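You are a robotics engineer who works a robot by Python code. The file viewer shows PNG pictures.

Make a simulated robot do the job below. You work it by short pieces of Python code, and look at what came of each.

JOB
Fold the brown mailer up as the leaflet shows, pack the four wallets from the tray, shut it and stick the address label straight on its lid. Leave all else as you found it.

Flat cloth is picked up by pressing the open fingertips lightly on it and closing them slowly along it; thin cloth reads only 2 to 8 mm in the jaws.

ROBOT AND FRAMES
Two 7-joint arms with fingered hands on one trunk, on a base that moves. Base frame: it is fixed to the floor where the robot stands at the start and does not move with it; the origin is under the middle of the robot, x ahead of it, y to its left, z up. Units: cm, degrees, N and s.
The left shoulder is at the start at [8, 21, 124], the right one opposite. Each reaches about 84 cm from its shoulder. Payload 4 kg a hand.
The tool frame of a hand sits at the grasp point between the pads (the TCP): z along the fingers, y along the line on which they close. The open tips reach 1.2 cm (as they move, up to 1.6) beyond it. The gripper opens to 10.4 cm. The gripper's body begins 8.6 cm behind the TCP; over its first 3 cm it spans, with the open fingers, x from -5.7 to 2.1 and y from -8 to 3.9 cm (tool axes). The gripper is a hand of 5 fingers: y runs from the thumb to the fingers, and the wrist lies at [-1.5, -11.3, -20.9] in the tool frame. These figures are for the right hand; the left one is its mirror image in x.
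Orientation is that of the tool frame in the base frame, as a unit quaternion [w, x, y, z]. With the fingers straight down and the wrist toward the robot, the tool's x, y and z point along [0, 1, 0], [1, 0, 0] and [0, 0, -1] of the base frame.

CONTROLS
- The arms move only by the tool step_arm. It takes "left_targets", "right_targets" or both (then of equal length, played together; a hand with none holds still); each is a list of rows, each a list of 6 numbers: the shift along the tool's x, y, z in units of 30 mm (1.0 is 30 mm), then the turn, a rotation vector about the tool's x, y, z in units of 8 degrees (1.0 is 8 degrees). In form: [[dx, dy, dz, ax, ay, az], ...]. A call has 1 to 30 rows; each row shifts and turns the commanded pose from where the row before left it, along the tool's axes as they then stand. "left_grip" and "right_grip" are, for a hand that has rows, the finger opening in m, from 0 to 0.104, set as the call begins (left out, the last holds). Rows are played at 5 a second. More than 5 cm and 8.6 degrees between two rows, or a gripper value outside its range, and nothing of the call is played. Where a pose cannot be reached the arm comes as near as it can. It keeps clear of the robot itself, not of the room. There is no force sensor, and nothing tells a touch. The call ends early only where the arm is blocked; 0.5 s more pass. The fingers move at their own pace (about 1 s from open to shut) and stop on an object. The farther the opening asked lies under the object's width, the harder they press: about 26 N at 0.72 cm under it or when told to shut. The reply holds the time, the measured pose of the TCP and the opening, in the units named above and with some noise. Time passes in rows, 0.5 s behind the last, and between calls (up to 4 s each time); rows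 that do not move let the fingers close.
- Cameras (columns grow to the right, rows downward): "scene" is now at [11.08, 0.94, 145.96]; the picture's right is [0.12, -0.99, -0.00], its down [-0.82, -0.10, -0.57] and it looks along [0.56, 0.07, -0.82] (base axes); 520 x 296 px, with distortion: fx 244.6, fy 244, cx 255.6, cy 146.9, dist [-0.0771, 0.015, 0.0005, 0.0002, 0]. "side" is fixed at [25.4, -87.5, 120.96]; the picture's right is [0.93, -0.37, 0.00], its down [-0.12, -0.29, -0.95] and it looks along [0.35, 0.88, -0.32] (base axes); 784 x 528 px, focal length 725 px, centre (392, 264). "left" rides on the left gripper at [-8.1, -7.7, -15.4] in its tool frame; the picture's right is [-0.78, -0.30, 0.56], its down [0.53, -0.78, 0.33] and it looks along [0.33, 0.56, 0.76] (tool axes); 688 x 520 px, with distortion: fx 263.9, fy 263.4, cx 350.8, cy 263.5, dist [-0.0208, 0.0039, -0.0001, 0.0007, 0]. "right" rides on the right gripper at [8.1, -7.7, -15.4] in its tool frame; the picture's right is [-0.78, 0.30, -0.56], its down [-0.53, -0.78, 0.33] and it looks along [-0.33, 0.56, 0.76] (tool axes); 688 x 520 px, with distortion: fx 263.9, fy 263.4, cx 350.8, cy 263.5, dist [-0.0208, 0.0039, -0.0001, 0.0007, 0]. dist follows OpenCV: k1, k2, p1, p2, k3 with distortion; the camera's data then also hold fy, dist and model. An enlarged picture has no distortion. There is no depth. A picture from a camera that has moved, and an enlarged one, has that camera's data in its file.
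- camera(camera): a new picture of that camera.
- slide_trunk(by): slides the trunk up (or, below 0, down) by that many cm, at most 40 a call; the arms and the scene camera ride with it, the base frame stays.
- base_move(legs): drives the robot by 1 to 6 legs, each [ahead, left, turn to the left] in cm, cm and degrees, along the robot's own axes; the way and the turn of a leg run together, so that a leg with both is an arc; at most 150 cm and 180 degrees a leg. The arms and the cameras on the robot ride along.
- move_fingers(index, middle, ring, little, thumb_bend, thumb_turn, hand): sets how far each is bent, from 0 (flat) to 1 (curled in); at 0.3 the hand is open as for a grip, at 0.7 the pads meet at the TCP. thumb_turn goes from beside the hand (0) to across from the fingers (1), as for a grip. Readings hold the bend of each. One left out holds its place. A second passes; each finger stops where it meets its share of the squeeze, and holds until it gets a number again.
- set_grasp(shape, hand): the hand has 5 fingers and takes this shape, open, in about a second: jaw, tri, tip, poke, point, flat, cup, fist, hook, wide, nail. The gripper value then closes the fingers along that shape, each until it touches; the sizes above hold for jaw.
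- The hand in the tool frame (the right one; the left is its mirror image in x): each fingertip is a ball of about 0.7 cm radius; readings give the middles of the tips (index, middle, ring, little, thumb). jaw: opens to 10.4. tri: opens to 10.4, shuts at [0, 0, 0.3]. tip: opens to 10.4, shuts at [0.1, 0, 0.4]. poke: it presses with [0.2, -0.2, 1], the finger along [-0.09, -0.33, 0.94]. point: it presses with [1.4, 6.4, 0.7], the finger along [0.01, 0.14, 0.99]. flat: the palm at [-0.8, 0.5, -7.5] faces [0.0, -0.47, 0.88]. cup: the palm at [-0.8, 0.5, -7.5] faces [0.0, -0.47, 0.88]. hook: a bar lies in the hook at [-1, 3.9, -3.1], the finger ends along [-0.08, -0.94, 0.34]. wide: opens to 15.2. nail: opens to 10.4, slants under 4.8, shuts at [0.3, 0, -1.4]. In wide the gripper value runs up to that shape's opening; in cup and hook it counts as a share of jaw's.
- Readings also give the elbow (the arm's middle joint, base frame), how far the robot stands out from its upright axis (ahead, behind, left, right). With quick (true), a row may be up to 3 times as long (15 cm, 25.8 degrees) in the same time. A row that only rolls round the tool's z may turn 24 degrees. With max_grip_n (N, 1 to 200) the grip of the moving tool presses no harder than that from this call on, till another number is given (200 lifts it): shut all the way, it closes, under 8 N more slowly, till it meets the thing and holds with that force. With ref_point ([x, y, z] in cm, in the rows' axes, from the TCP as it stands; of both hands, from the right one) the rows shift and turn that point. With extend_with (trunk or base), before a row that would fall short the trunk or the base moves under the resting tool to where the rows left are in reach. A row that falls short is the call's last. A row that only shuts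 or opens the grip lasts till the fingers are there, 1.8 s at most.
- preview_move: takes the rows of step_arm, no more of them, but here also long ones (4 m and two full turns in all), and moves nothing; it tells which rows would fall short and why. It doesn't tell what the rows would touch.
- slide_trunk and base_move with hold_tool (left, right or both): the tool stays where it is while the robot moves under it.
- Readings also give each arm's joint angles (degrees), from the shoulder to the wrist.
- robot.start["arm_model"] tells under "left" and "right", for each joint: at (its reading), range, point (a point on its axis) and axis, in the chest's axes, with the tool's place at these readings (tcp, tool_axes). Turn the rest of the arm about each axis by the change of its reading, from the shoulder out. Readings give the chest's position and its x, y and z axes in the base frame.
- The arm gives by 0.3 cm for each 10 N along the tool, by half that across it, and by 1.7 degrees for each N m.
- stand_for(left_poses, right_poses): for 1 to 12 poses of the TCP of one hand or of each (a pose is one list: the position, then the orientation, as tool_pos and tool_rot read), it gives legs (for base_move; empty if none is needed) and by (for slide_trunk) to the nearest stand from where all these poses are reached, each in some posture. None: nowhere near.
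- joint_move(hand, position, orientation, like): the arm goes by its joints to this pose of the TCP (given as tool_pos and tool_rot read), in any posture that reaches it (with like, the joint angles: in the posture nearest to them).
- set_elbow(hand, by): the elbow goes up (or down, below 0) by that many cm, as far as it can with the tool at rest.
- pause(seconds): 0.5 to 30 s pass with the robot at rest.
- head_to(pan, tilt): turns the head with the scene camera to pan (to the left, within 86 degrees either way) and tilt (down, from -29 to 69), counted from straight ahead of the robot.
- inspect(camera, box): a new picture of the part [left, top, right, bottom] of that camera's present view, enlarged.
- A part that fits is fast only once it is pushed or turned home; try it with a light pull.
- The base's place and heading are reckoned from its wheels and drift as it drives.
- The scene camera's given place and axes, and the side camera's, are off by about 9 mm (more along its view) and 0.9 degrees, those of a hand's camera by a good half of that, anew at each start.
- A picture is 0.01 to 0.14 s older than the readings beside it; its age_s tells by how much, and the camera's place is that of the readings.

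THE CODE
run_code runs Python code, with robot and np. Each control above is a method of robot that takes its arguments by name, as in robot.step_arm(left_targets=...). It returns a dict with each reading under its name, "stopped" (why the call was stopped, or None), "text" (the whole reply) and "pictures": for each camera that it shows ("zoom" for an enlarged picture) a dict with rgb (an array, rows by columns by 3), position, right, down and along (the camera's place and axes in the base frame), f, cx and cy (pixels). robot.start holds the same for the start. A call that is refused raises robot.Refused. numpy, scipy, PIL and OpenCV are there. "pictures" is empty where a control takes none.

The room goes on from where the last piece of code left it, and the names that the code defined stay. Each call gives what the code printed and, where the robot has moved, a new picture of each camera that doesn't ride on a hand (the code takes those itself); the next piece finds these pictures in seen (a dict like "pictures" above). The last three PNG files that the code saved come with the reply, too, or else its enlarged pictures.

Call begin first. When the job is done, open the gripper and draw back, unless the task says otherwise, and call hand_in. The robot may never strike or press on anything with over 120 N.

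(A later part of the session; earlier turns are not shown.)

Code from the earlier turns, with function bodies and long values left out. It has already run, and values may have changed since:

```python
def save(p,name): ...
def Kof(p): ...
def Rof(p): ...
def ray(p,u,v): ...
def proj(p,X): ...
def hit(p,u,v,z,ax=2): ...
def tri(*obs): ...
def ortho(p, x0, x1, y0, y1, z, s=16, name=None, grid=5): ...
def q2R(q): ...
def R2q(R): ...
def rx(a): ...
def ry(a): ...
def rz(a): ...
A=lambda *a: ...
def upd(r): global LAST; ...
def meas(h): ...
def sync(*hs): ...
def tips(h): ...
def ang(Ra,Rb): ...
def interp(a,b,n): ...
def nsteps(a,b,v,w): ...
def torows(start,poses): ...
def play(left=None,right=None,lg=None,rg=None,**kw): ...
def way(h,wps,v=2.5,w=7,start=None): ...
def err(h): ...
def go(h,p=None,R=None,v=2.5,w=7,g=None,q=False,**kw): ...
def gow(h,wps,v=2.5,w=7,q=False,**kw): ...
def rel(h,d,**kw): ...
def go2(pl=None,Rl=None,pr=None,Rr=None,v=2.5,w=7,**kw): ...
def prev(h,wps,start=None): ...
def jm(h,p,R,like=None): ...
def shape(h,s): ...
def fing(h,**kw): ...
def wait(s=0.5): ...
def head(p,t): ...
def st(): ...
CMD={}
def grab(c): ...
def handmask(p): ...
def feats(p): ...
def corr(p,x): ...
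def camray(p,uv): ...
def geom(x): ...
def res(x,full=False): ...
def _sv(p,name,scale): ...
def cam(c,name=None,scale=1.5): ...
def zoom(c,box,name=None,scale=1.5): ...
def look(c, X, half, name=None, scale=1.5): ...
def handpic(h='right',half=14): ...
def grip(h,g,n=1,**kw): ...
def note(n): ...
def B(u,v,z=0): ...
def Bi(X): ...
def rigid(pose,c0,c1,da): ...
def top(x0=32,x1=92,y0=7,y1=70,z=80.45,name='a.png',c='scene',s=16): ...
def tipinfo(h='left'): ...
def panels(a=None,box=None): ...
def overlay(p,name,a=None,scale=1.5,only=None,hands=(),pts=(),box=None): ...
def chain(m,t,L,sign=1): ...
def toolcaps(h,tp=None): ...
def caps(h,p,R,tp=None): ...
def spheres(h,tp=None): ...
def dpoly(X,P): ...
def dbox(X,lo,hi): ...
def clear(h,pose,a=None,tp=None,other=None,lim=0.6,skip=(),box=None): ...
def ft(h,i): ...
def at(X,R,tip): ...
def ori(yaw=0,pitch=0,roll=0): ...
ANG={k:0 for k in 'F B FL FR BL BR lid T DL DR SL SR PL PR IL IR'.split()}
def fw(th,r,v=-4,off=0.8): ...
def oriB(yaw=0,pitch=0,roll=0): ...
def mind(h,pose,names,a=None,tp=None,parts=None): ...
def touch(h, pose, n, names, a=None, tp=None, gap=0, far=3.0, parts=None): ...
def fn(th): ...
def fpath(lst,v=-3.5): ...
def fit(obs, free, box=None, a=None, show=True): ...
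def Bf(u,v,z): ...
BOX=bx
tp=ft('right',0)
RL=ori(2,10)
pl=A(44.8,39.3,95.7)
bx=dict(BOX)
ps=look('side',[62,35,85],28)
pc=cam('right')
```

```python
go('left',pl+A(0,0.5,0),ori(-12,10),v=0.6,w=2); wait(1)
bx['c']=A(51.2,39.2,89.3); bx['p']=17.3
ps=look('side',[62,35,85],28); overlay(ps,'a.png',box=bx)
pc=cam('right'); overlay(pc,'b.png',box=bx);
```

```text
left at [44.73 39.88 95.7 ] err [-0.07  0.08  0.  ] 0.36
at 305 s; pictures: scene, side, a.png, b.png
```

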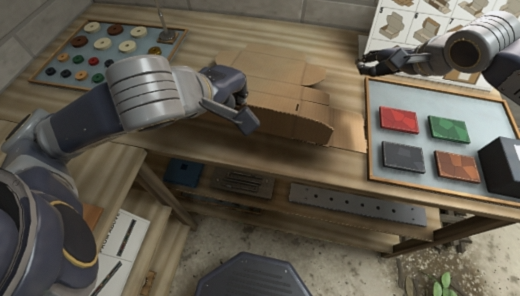

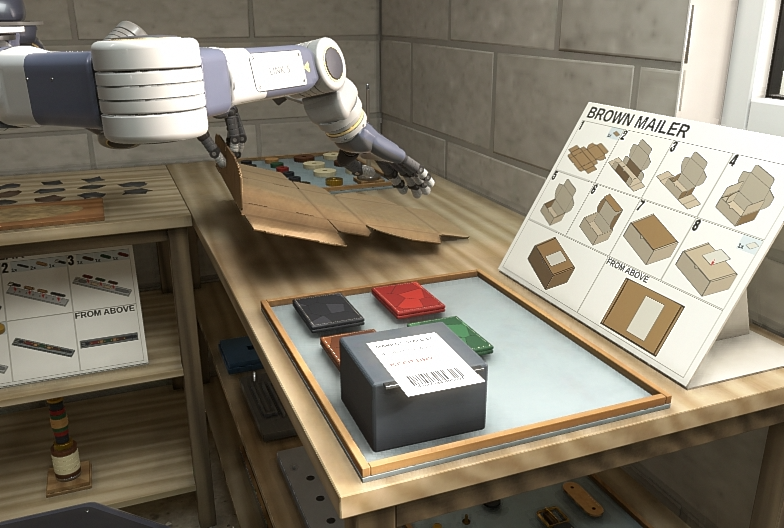

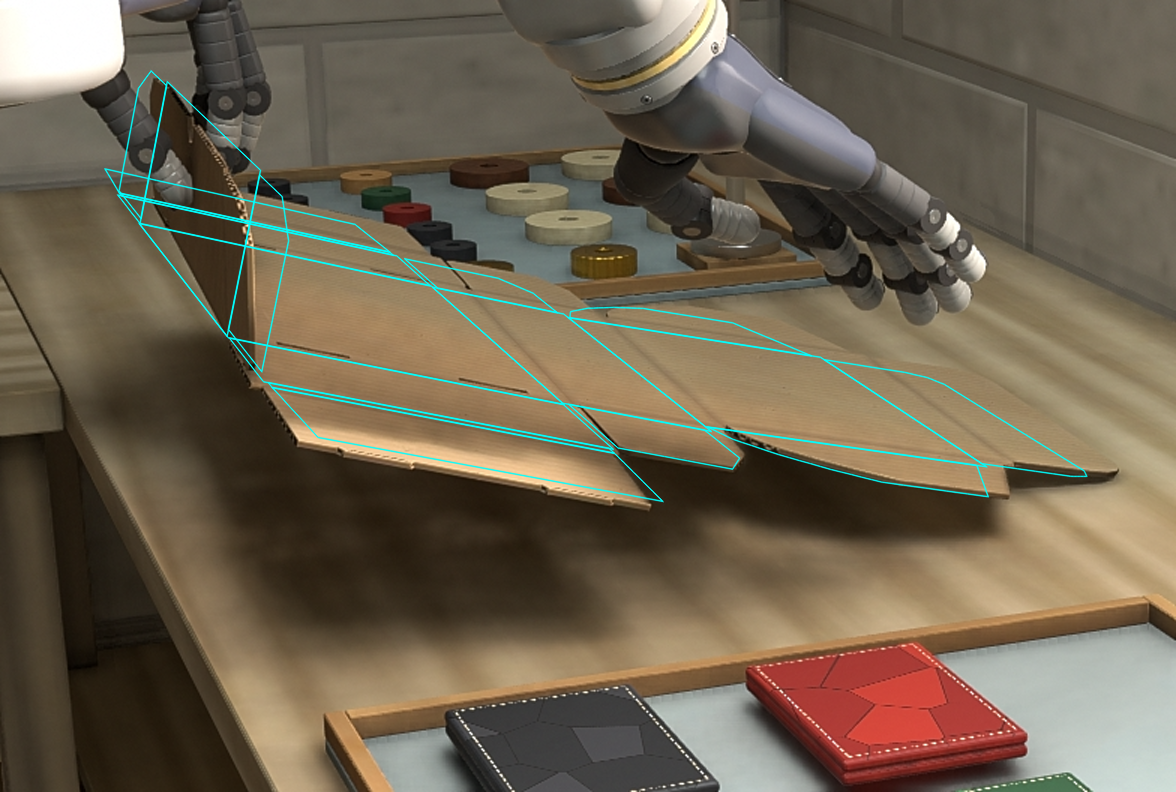

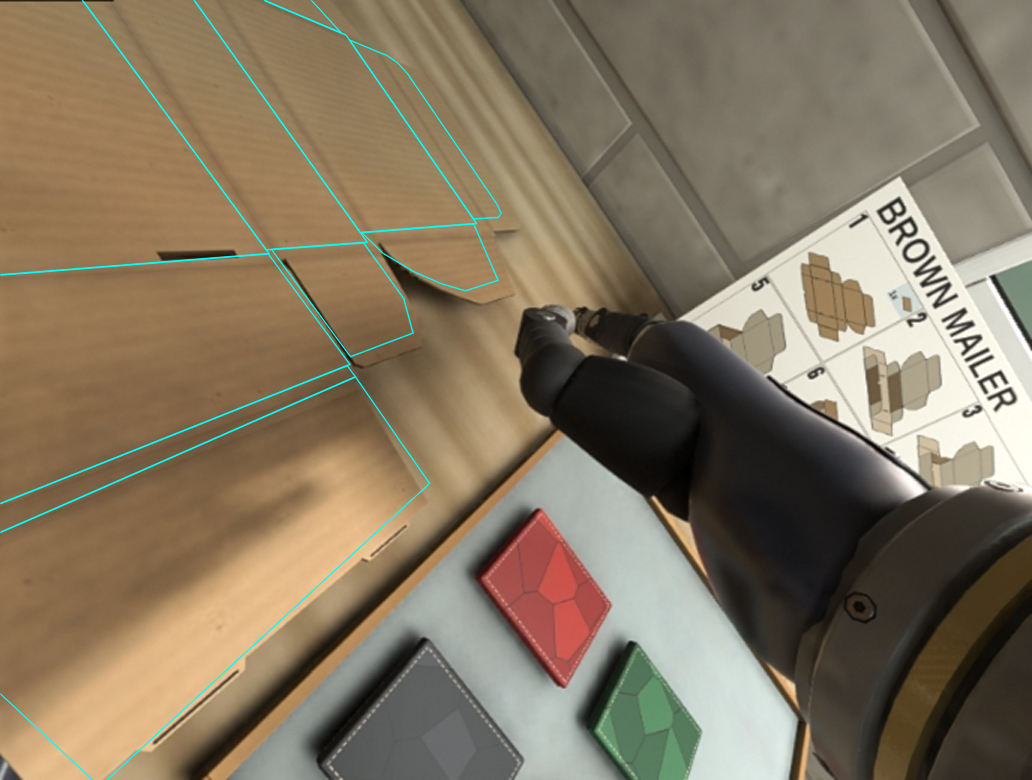

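```python
obs=[(ps,'IR',1,299,444,1.5),(ps,'IR',2,650,507,1.5),(ps,'DR',5,1008,495,1.5),(ps,'DR',0,724,430,1.5),(ps,'BR',1,737,466,1.5),(ps,'T',0,1014,464,1.5),(ps,'BL',0,468,288,1.5),(ps,'DL',0,607,317,1.5),
(pc,'DR',0,380,243,1.5),(pc,'DR',5,513,294,1.5),(pc,'DR',4,479,303,1.5),(pc,'BR',0,285,259,1.5),(pc,'BR',1,361,366,1.5),(pc,'IR',2,427,500,1.5)]
BOX,AA=fit(obs,['x','y','z','a','p','r','B','lid'],box=bx); ANG.update(B=AA['B'],lid=AA['lid'])
print(panels()['DR'],panels()['T'][3:5])
tp=ft('right',0)
for yaw,pit,roll,u,v in [(70,15,0,19,-14.5),(70,20,0,19,-14.5),(62,18,0,19,-14),(75,18,0,18.5,-14),(70,18,-8,18.5,-14)]:
    RR=ori(yaw,pit,roll); d=rz(yaw)@A(1,0,0)
    w=at(Bf(u,v,1.15),RR,tp); w0=(w[0]-d*4.5,RR); w00=(w0[0]+A(0,0,6),RR)
    print(yaw,pit,roll,w[0],clear('right',w,other=CMD['left']),'|',clear('right',w0),'|',clear('right',w00))
```

```text
fit {'c': array([52.44, 38.59, 89.16]), 'a': np.float64(-1.847286819180665), 'p': np.float64(16.571731744124165), 'r': np.float64(0.9369537947560647)} {'B': np.float64(0.2), 'lid': np.float64(3.6)} res [0.86 0.9  0.44 0.42 4.34 0.05 0.36 0.05 0.1  0.24 0.12 0.46 0.28 0.65]
[[66.52 27.38 84.8 ]
 [67.03 25.56 84.64]
 [68.53 23.71 84.26]
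 [70.42 22.15 83.79]
 [72.43 20.98 83.32]
 [77.79 20.8  82.1 ]
 [80.36 26.92 81.67]] [[87.51 28.93 80.11]
 [88.14 45.92 80.38]]
70 15 0 [69.14 15.7  77.82] md2/DR:-0.8 rg2/DR:-0.8 rg3/DR:-0.7 ix2/DR:-0.4 md3/DR:-0.1 ix3/DR:-0 md3/table:0.1 md1/DR:0.2 lt3/DR:0.5 | md3/table:0.1 th1/tray:1 | 
70 20 0 [69.26 16.03 77.15] md2/DR:-0.9 rg2/DR:-0.8 rg3/DR:-0.7 ix2/DR:-0.2 md3/DR:-0 ix3/DR:0.1 md3/table:0.2 md1/DR:0.3 lt3/DR:0.5 | th1/tray:0.1 md3/table:0.2 | 
62 18 0 [68.18 16.71 77.41] md2/DR:-0.9 rg2/DR:-0.9 rg3/DR:-0.7 ix2/DR:-0.4 md3/DR:-0 ix3/DR:0.1 md1/DR:0.1 md3/table:0.1 | md3/table:0.1 th1/tray:1.2 | 
75 18 0 [69.39 16.29 77.41] md2/DR:-0.9 rg2/DR:-0.9 rg3/DR:-0.7 ix2/DR:-0.3 lt3/DR:-0.1 md1/DR:-0.1 md3/DR:0 ix3/DR:0.1 md3/table:0.1 | md3/table:0.1 th1/tray:0.4 | 
70 18 -8 [68.89 16.3  77.55] md2/DR:-0.9 rg3/DR:-0.7 rg2/DR:-0.6 md3/DR:-0.2 ix2/DR:-0.1 ix3/DR:0.2 md1/DR:0.2 md3/table:0.4 | md3/table:0.4 th1/tray:0.7 |
at 305 s; pictures: none, as the robot has not moved
```

```python
obs[4]=(ps,'BR',2,737,466,1.5)
BOX,AA=fit(obs,['x','y','z','a','p','r','B','lid'],box=bx); ANG.update(B=AA['B'],lid=AA['lid'])
print(panels()['DR'])
RR=ori(68,17,-5); d=rz(68)@A(1,0,0)
for u,v in [(19,-16),(19,-15.3),(18,-15.3),(18,-14.5)]:
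    w=at(Bf(u,v,1.0),RR,tp); w0=(w[0]-d*3.5,RR); w00=(w0[0]+A(0,0,7),RR)
    print(u,v,clear('right',w,other=CMD['left']),'|',clear('right',w0),'|',clear('right',w00))
w=at(Bf(18.5,-15.3,1.0),RR,tp); w0=(w[0]-d*3.8,RR); w00=(w0[0]+A(0,0,7),RR)
print(prev('right',[w00,w0,w]).split('\n')[0][:230])
gow('right',[w00]); gow('right',[w0],v=1); st(); print(tips('right'))
ps=look('side',[68,25,84],16); overlay(ps,'a.png',hands=['right'])
pc=cam('right'); overlay(pc,'b.png');
```

```text
fit {'c': array([52.13, 38.85, 89.1 ]), 'a': np.float64(-3.0136540273134753), 'p': np.float64(15.775684517097016), 'r': np.float64(0.16576763562206004)} {'B': np.float64(0.9), 'lid': np.float64(1.7)} res [0.01 0.16 0.06 0.17 0.18 0.23 0.26 0.03 0.16 0.05 0.02 0.02 0.23 0.13]
[[66.1  27.35 85.16]
 [66.59 25.52 85.02]
 [68.05 23.64 84.65]
 [69.91 22.04 84.19]
 [71.9  20.83 83.71]
 [77.24 20.55 82.46]
 [79.91 26.62 81.93]]
19 -16 md2/DR:0.1 md3/table:0.1 rg3/DR:0.1 md3/DR:0.3 | md3/table:0.1 th1/tray:0.2 | 
19 -15.3 md2/DR:-0.2 rg3/DR:-0.2 rg2/DR:0 md3/table:0.1 md3/DR:0.3 ix2/DR:0.6 | md3/table:0.1 th1/tray:0.6 | 
18 -15.3 rg3/DR:0 md3/table:0.1 rg2/DR:0.1 md2/DR:0.2 md3/DR:0.6 | md3/table:0.1 th1/tray:0.7 | 
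18 -14.5 rg2/DR:-0.5 rg3/DR:-0.3 md2/DR:-0.2 md3/table:0.1 lt3/DR:0.5 md1/DR:0.6 md3/DR:0.6 | md3/table:0.1 th1/tray:1.1 | 
every row is in reach
right at [66.3  11.4  84.46] err [-0.14 -0.02 -0.02] 0.52
right at [66.38 11.61 77.37] err [-0.06  0.19 -0.11] 0.53
left [44.78 39.87 95.72] err [-0.02  0.07  0.02] 0.15 J [47.6, 65.6, -71.7, 135.6, 40.3, -97.1, 55.7] elb [28.95, 70.11, 99.48] w 0.02 jaw
right [66.38 11.61 77.37] err [-0.06  0.19 -0.11] 0.53 J [40.5, 60.9, -76.1, 52.6, 110.0, -55.8, -78.2] elb [30.46, -11.17, 97.34] w 4.72 fingers
base [4.36, 28.16, 0.1] chest [4.37, 28.06, 112.2] out [70.3, 27.0, 49.5, 46.7] t 309.3
[[68.34 19.27 81.17]
 [70.67 19.4  81.02]
 [72.25 18.08 81.97]
 [73.28 15.35 83.47]
 [63.59 15.53 82.63]]
at 309 s; pictures: scene, side, a.png, b.png
```

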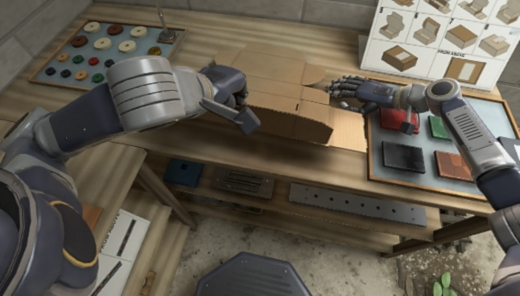

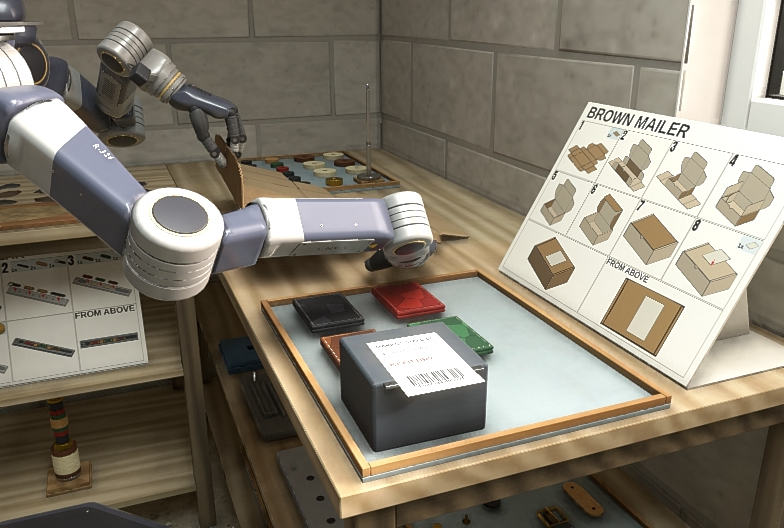

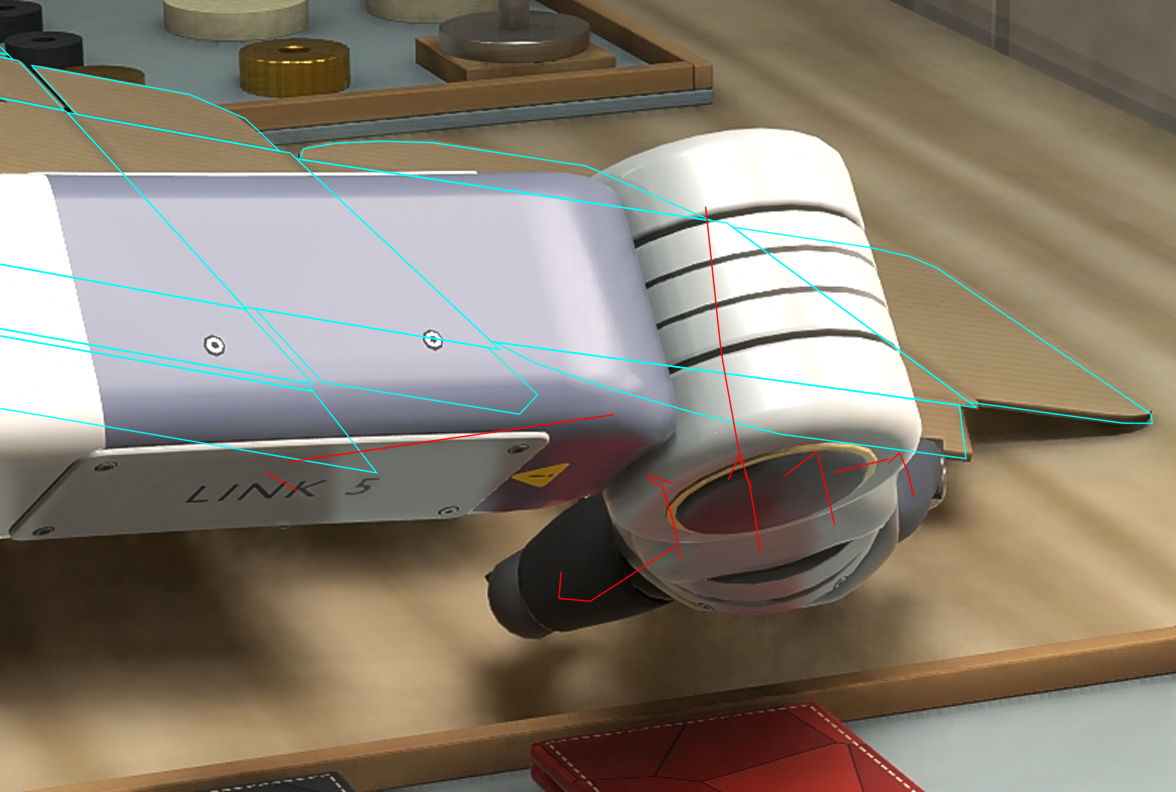

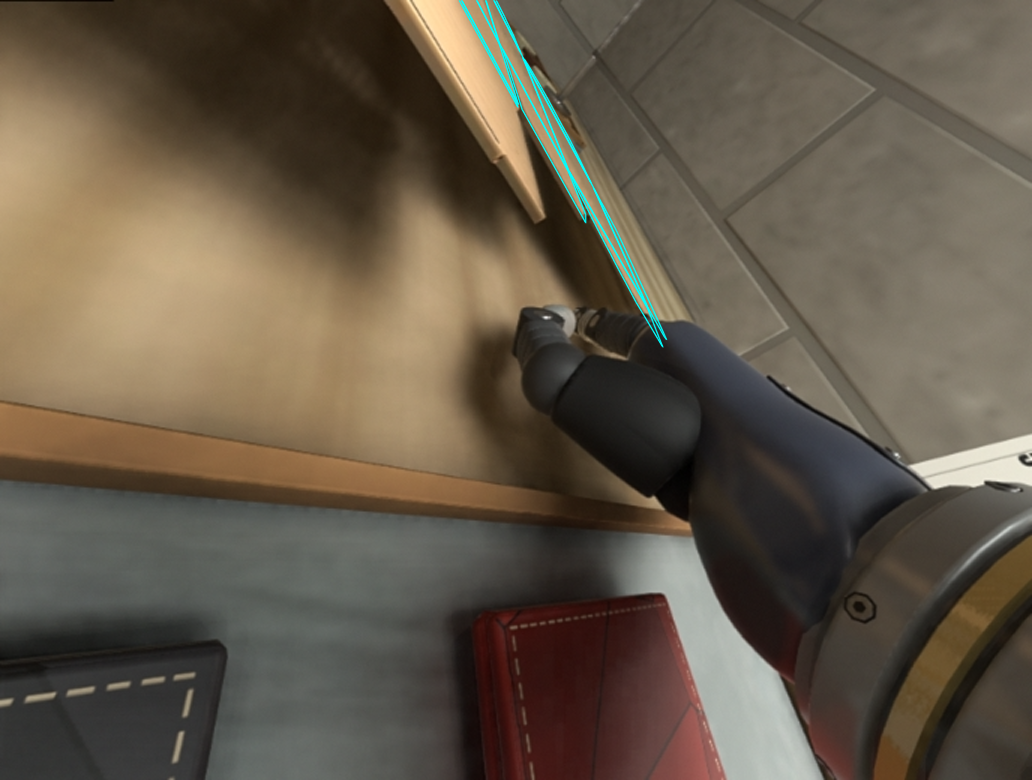

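```python
gow('right',[w],v=0.6)
R2=ori(70,33,-5)
w2=at(Bf(18.7,-15.0,3.6),R2,tp); w3=at(Bf(19.3,-12.6,3.8),R2,tp)
print(clear('right',w2,skip=['DR']),'|',clear('right',w3,skip=['DR'])); print(prev('right',[w2,w3]).split('\n')[0][:230])
```

```text
right at [67.91 15.07 77.53] err [0.05 0.13 0.05] 0.18
wrist/tray:0.3 | wrist/tray:0.5
every row is in reach
at 311 s; pictures: scene, side
```

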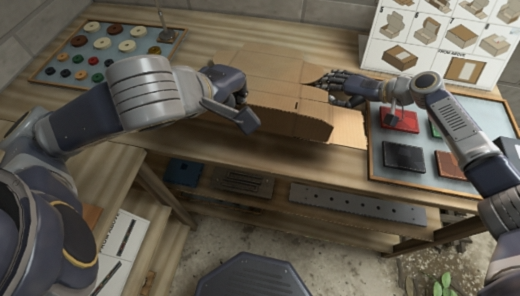

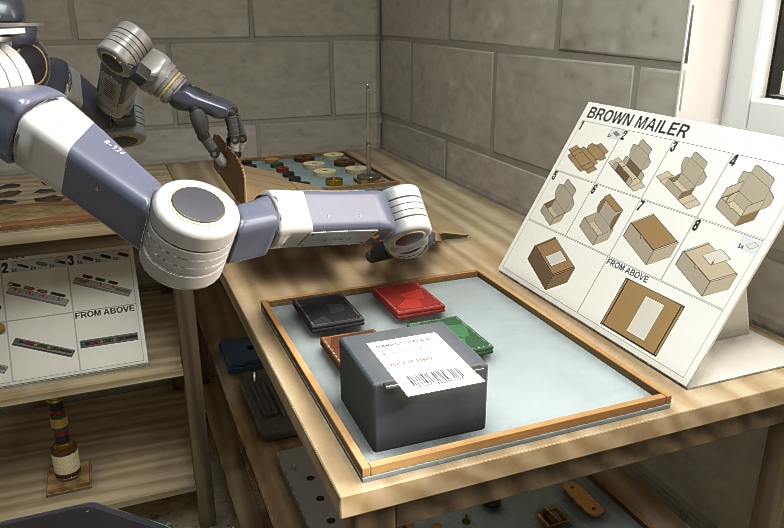

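```python
R2=ori(70,29,-5)
w2=at(Bf(18.7,-15.0,4.0),R2,tp); w3=at(Bf(19.3,-12.6,4.2),R2,tp)
print(clear('right',w2,skip=['DR']),'|',clear('right',w3,skip=['DR']))
gow('right',[w2,w3],v=0.5,w=2)
head(5,50)
pc=look('scene',[62,35,85],26); overlay(pc,'a.png',scale=2,hands=['right'])
cam('left','b.png'); cam('right','c.png');
```

```text
| th3/BR:0.3
right at [69.45 18.47 79.27] err [0.05 0.03 0.13] 0.56
at 315 s; pictures: scene, side, a.png, b.png, c.png
```

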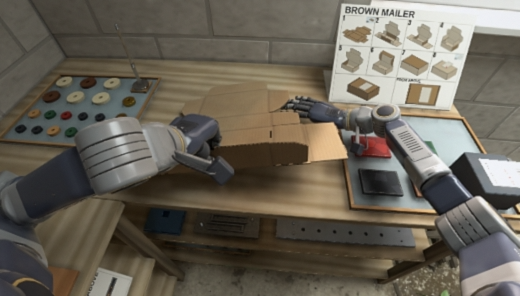

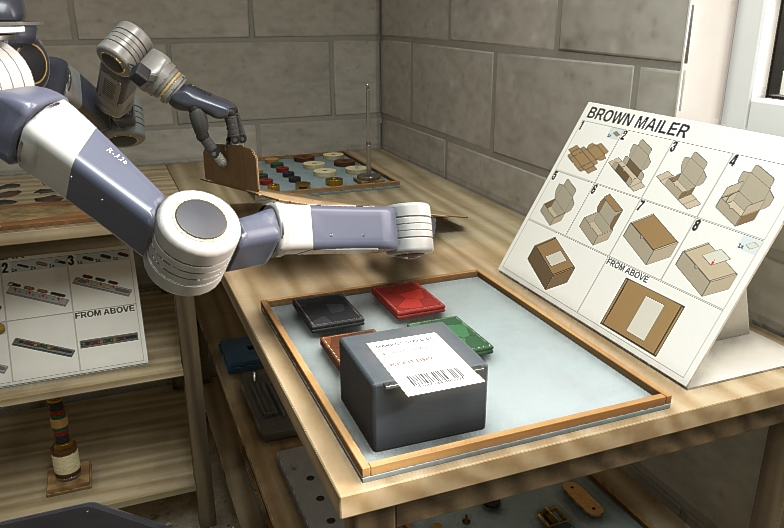

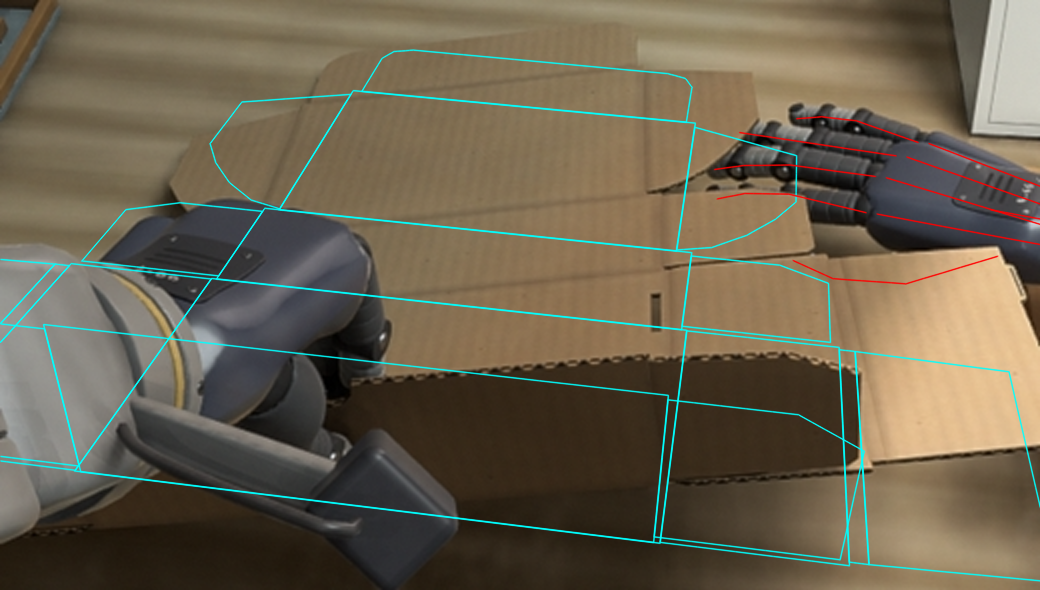

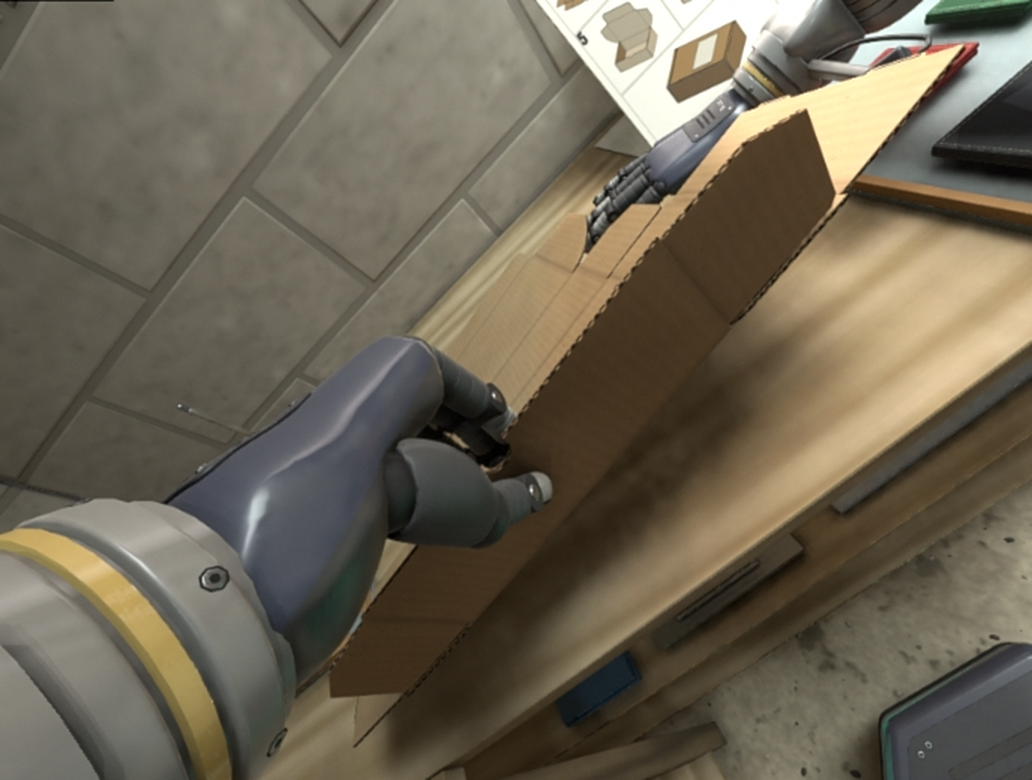

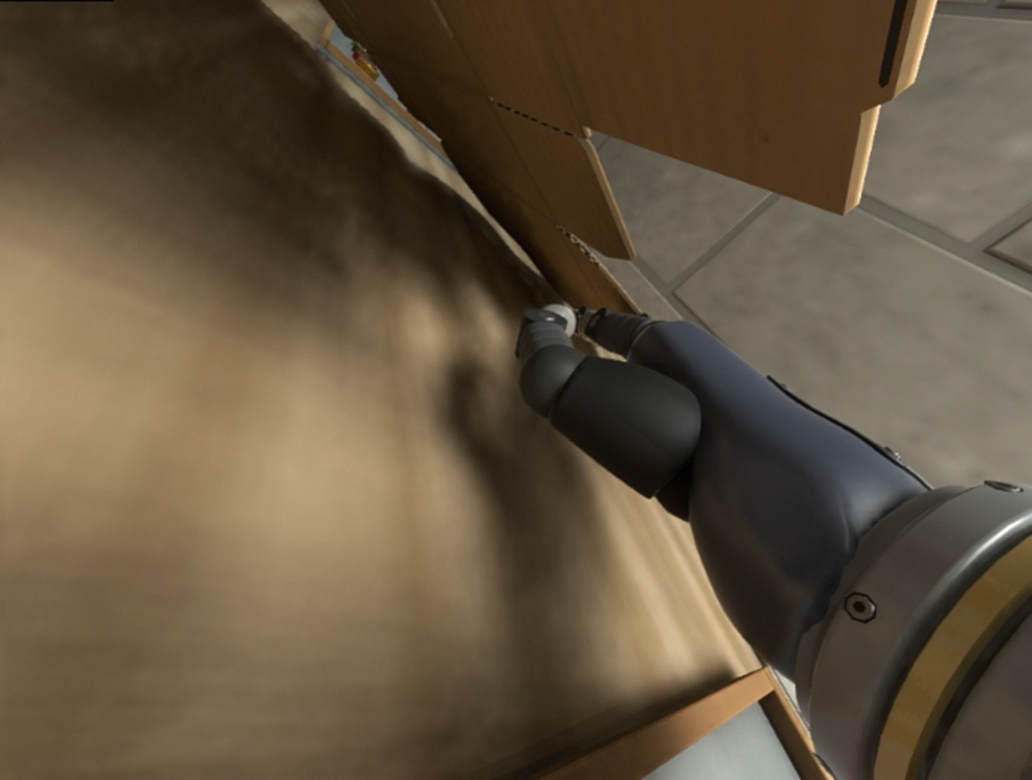

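```python
pl_=cam('left'); pr_=cam('right')
obs=[(pc,'DR',0,646,192,2),(pc,'DR',5,752,72,2),(pc,'DR',4,759,120,2),(pc,'DL',4,170,187,2),(pc,'BR',0,666,268,2),(pc,'BR',1,815,252,2),(pc,'IR',2,998,247,2),(pc,'FR',1,862,463,2),(pc,'FR',2,859,375,2),
(pl_,'IR',1,966,44,1.5),(pl_,'FR',2,807,110,1.5),(pl_,'FR',1,834,198,1.5),(pl_,'FL',1,332,694,1.5),(pl_,'IL',2,356,744,1.5),(pr_,'IR',2,850,211,1.5),(pr_,'BR',1,590,133,1.5),(pr_,'BR',2,632,258,1.5)]
BOX,AA=fit(obs,['x','y','z','a','p','r','B','lid','F','DR']); 
pn=panels(AA); print(pn['DR'],pn['BR'],pn['IR'],pn['base'],pn['T'][3:5],pn['DL'][4:6]); print(tips('right')); print(clear('right',meas('right'),AA,lim=2.5))
```

```text
fit {'c': array([52.39, 39.23, 90.29]), 'a': np.float64(2.1931668127732906), 'p': np.float64(16.609866254621984), 'r': np.float64(-6.554878691403964)} {'B': np.float64(0.6), 'lid': np.float64(0.1), 'F': np.float64(69.2), 'DR': np.float64(12.1)} res [0.28 0.38 0.32 0.39 0.24 0.2  0.29 0.43 0.25 0.13 0.62 0.18 3.05 2.07 0.26 0.26 0.04]
[[67.63 29.13 87.3 ]
 [68.43 27.46 87.69]
 [70.19 25.82 87.8 ]
 [72.3  24.48 87.71]
 [74.46 23.52 87.47]
 [79.74 23.73 85.96]
 [81.27 29.67 83.4 ]] [[60.82 28.07 89.36]
 [61.32 21.03 90.14]
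 [66.51 21.23 88.65]
 [67.58 23.76 88.02]
 [67.25 28.32 87.51]] [[46.7  19.32 94.65]
 [47.49 12.3  95.34]
 [61.09 12.82 91.28]
 [60.87 19.87 90.42]] [[45.9  27.25 93.85]
 [60.55 27.81 89.47]
 [58.88 51.21 86.89]
 [44.23 50.65 91.26]] [[88.08 32.18 81.16]
 [86.88 49.04 79.3 ]] [[71.73 56.84 82.54]
 [77.01 57.05 81.03]]
[[70.85 25.28 84.55]
 [73.18 25.49 84.61]
 [74.84 24.24 85.98]
 [75.74 21.1  86.44]
 [66.14 21.23 84.9 ]]
rg3/DR:0.2 rg2/DR:0.6 md2/DR:1.1 md3/DR:1.2 ix1/BR:1.5 ix2/BR:1.6 ix2/DR:1.7 ix3/DR:1.8 lt3/DR:1.8
at 315 s; pictures: none, as the robot has not moved
```

```python
pr0=CMD['right'][0]
go2(A(44.4,39.6,90),ori(-13,3),pr0+A(1.5,0.3,-0.3),None,v=0.5,w=2)
pc=look('scene',[62,35,85],26,'a.png',2); cam('right','b.png')
go2(A(44.0,39.4,86.0),ori(-13,0),pr0+A(1.8,0.3,-0.6),None,v=0.5,w=2)
pc=look('scene',[62,35,85],26,'c.png',2);
```

```text
L [44.37 39.64 89.92] [-0.03  0.04 -0.08] 0.3 R [70.81 18.83 78.91] [-0.09  0.09  0.07] 0.56
L [43.94 39.48 86.01] [-0.06  0.08  0.01] 0.14 R [71.13 18.84 78.59] [-0.07  0.1   0.05] 0.56
at 320 s; pictures: scene, side, a.png, b.png, c.png
```

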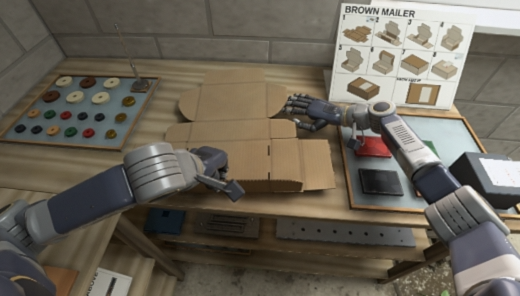

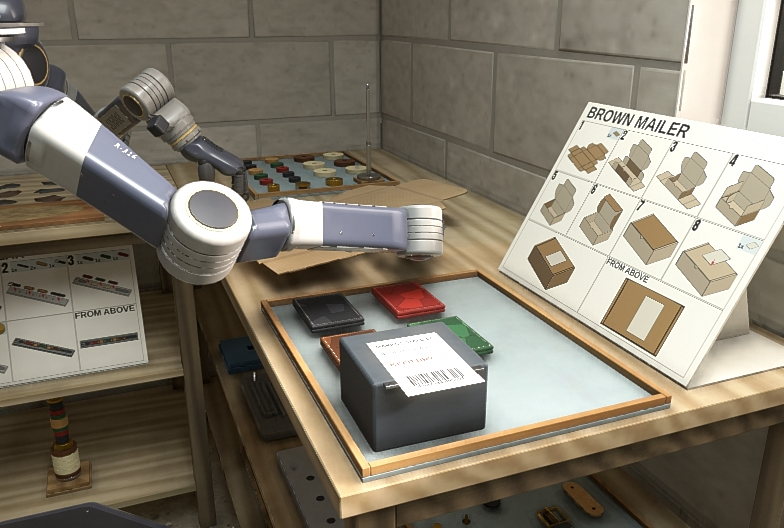

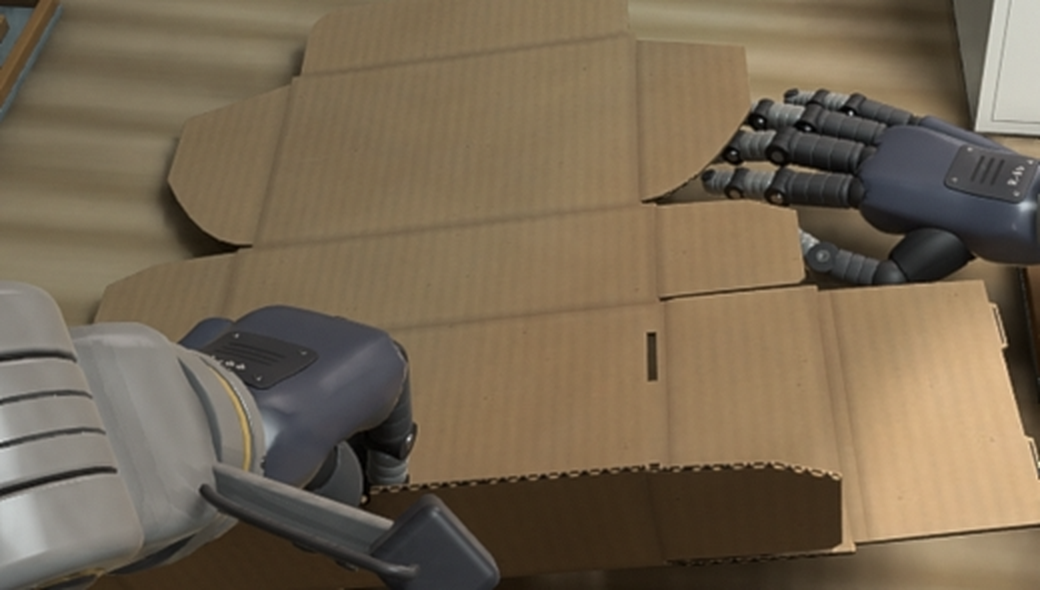

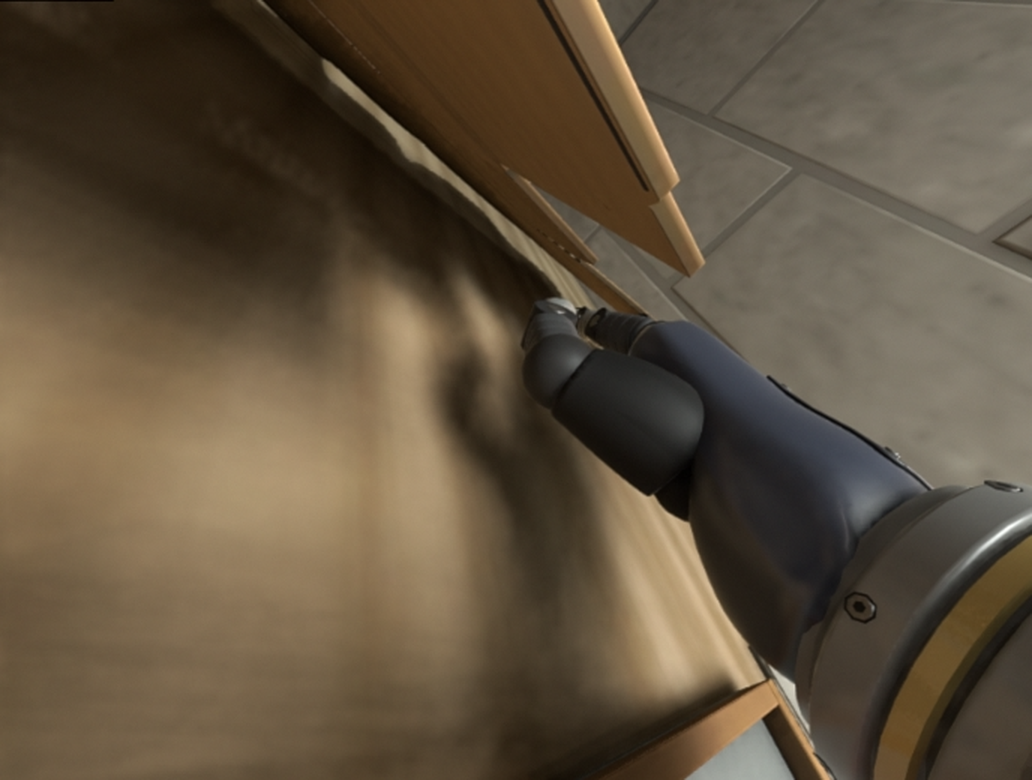

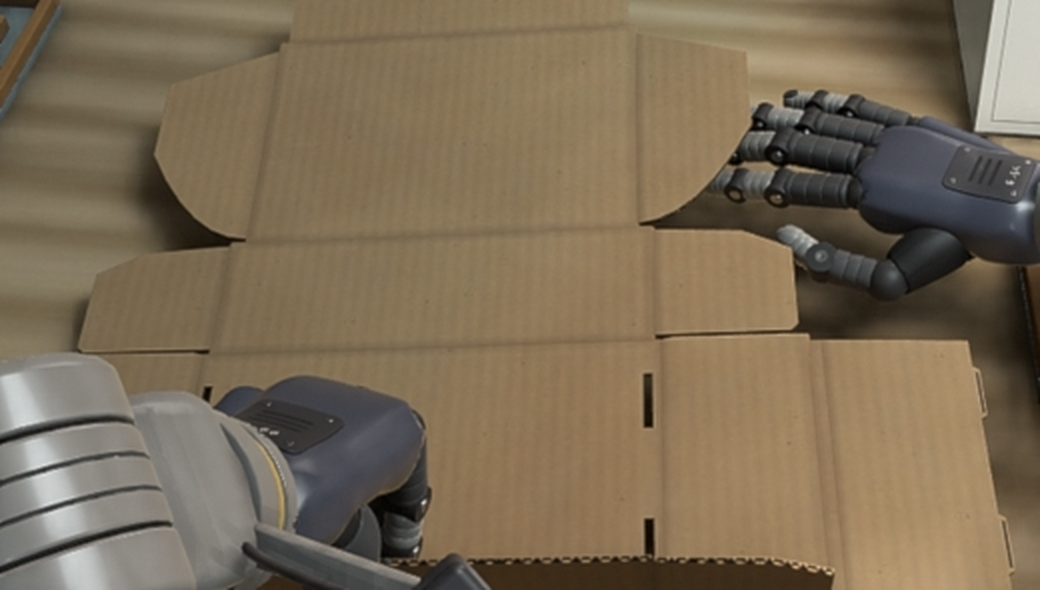

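```python
go('left',A(43.9,39.4,84.9),ori(-14,0),v=0.4); go('left',A(43.9,39.4,84.4),v=0.3)
rel('right',[0.8,2.8,-0.2],v=0.4)
pc=look('scene',[60,36,84],28,'a.png',2); pr_=cam('right','b.png'); pl_=cam('left','c.png'); print(tips('right'))
```

```text
left at [43.77 39.36 84.75] err [-0.13 -0.04 -0.15] 0.03
left at [43.96 39.34 84.71] err [ 0.06 -0.06  0.31] 0.19
right at [71.99 21.47 78.45] err [-0.01 -0.07  0.11] 0.56
[[73.39 28.3  83.77]
 [75.82 28.55 84.36]
 [76.92 27.46 85.27]
 [78.28 24.12 85.66]
 [68.51 24.25 84.37]]
at 324 s; pictures: scene, side, a.png, b.png, c.png
```

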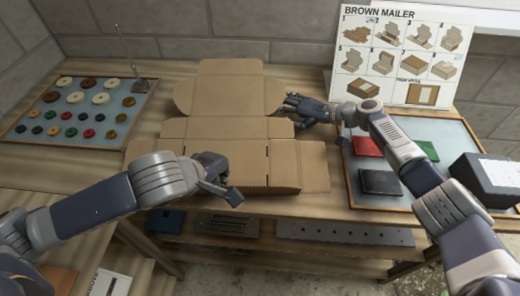

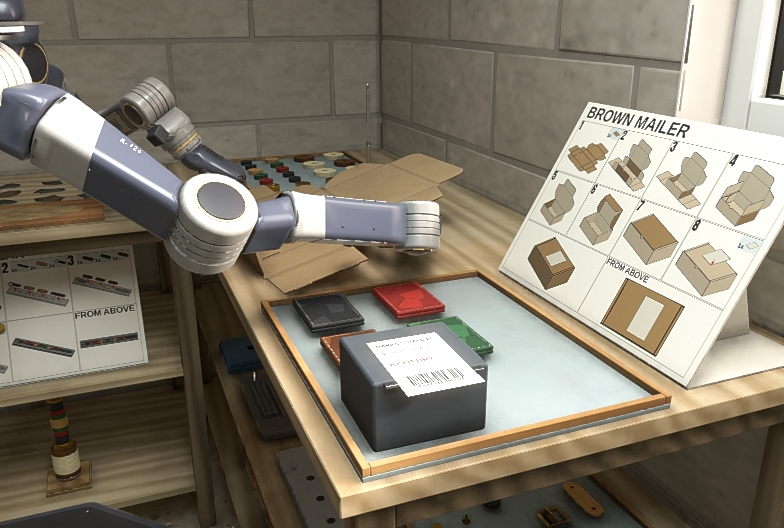

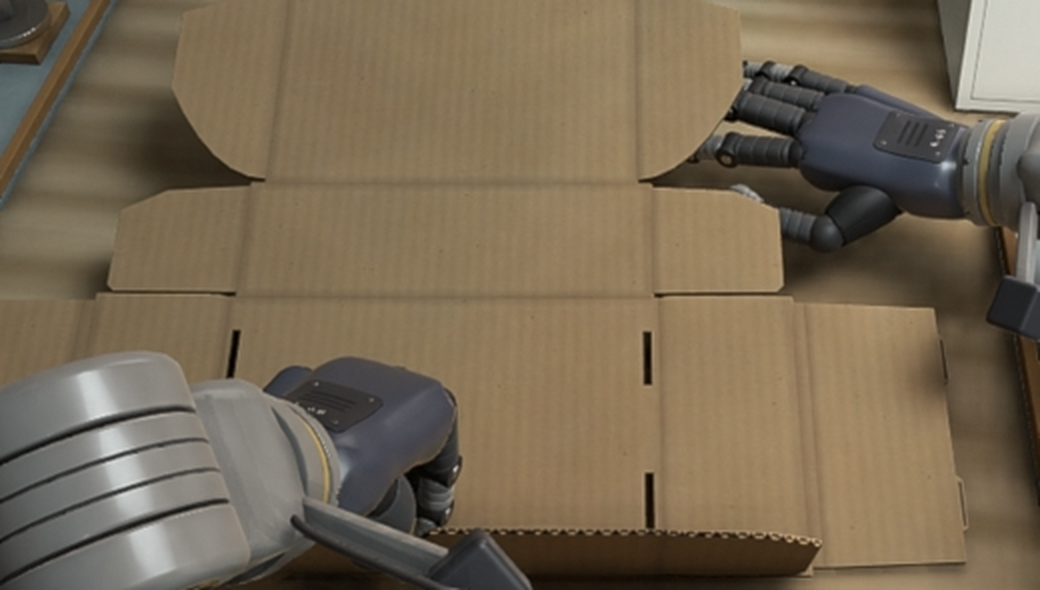

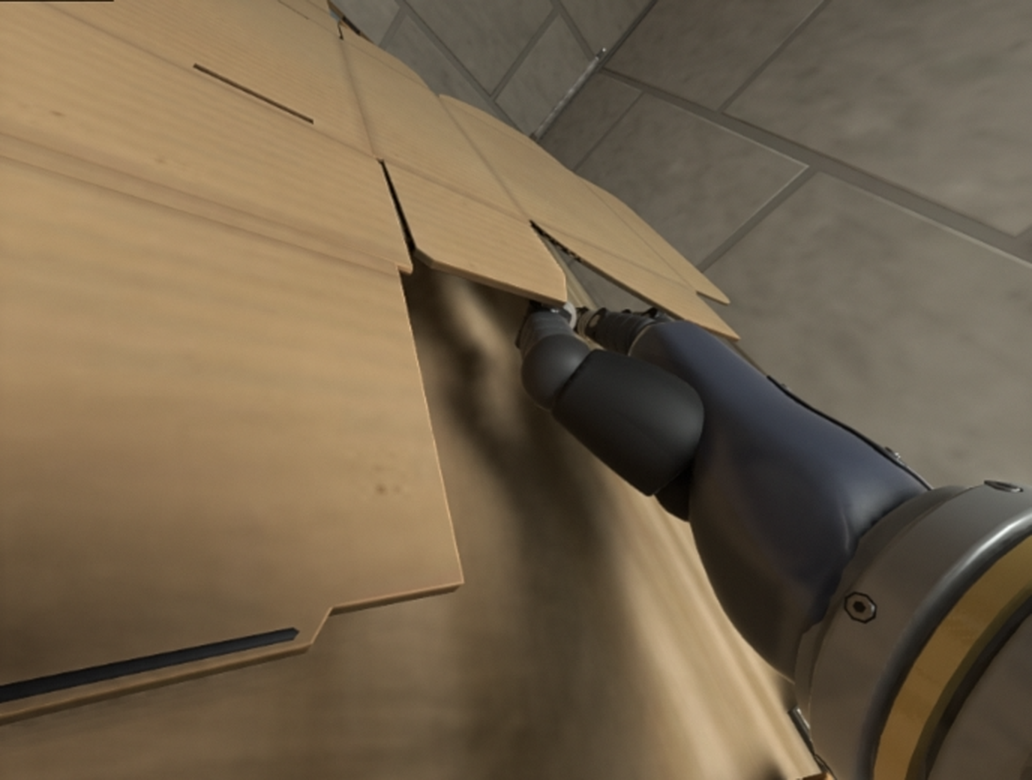

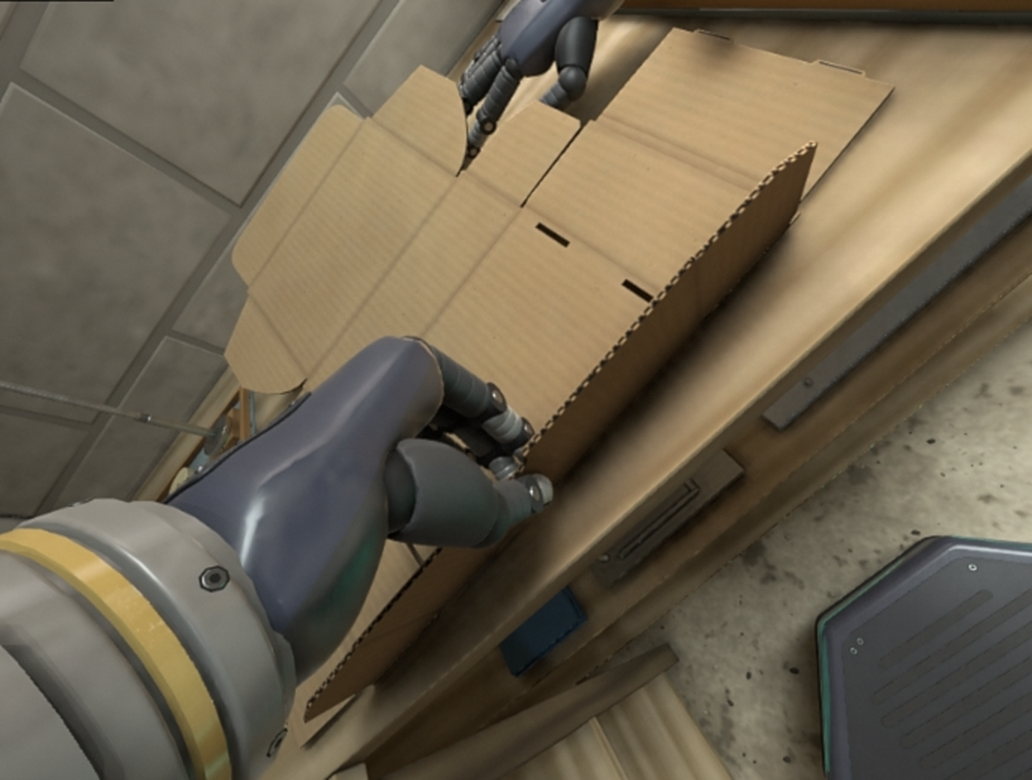

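```python
obs=[(pc,'DR',0,641,180,2),(pc,'DL',0,265,179,2),(pc,'DL',4,172,88,2),(pc,'BR',0,655,294,2),(pc,'BL',0,235,294,2),(pc,'IR',2,934,309,2),(pc,'IR',1,966,562,2),(pc,'FR',2,822,542,2),
(pl_,'IR',1,893,86,1.5),(pl_,'IR',2,673,29,1.5),(pl_,'FR',2,816,143,1.5),(pl_,'DR',0,457,174,1.5),(pl_,'DR',5,419,66,1.5),(pl_,'BR',0,524,206,1.5),(pr_,'IR',2,462,582,1.5),(pr_,'BR',0,382,160,1.5),(pr_,'DR',0,529,221,1.5)]
BOX,AA=fit(obs,['x','y','z','a','p','r','B','lid','F','DR'],box={'c':A(51,40,82),'a':5,'p':-13}); 
grip('left',4,3); wait(0.5)
rel('left',[0,0,8],v=1.5)
shape('left','tip')
pc=look('scene',[60,36,84],28); overlay(pc,'a.png',AA,scale=2)
```

```text
fit {'c': array([52.36, 39.54, 81.94]), 'a': np.float64(5.087741018073407), 'p': np.float64(-14.335503316581656), 'r': np.float64(0.17416504505867184)} {'B': np.float64(2.1), 'lid': np.float64(-0.6), 'F': np.float64(89.7), 'DR': np.float64(4.5)} res [0.16 0.07 0.04 0.03 0.15 0.08 0.02 0.06 0.15 0.05 0.13 0.11 0.12 0.18 0.06 0.08 0.17]
left at [43.84 39.34 92.35] err [-0.06 -0.06 -0.05] 0.25
at 330 s; pictures: scene, side, a.png
```

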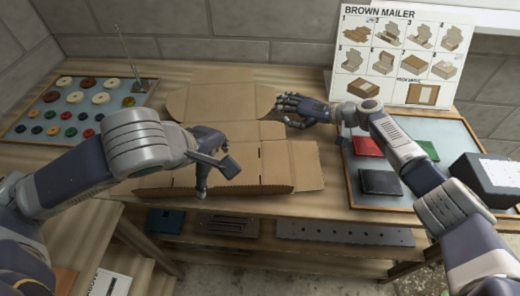

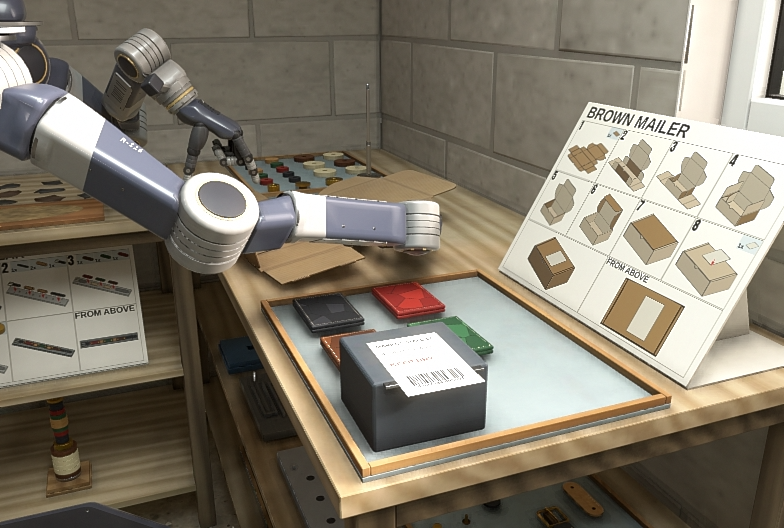

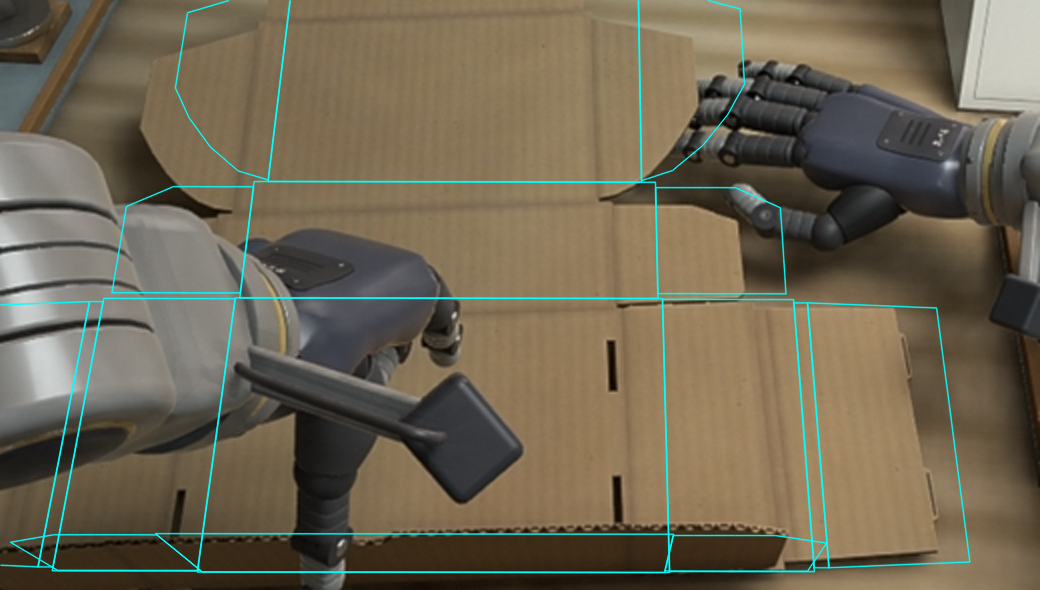

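```python
pr_=cam('right','b.png')
obs=[(pc,'DR',0,600,199,2),(pc,'DL',0,231,212,2),(pc,'DL',4,140,125,2),(pc,'BR',0,618,305,2),(pc,'IR',2,893,309,2),(pc,'IR',1,937,550,2),(pc,'FR',2,785,531,2),(pc,'DR',5,692,38,2),(pc,'DL',5,152,60,2)]
bx=dict(BOX); 
bx,AA=fit(obs,['x','y','z','a','p'],box=dict(c=A(52.3,41.5,81.7),a=6,p=-11),a=AA); 
pn=panels(AA,bx); print(pn['base'],pn['DR']); print(tips('right'))
overlay(pr_,'b.png',AA,box=bx);
```

```text
fit {'c': array([51.77, 41.36, 81.36]), 'a': np.float64(7.248255041184386), 'p': np.float64(-9.264989060399266)} {} res [0.09 0.14 0.08 0.04 0.14 0.13 0.31 0.17 0.21]
[[45.77 28.7  80.21]
 [60.75 30.61 82.67]
 [57.77 54.02 82.67]
 [42.79 52.11 80.21]] [[67.86 32.57 84.15]
 [68.65 30.86 84.4 ]
 [70.41 29.27 84.84]
 [72.52 28.04 85.33]
 [74.69 27.21 85.81]
 [80.05 27.89 86.84]
 [81.7  34.33 86.81]]
[[73.4  28.29 83.74]
 [75.86 28.3  83.63]
 [76.91 27.39 85.13]
 [78.3  24.12 85.62]
 [68.62 24.34 84.24]]
at 332 s; pictures: b.png
```

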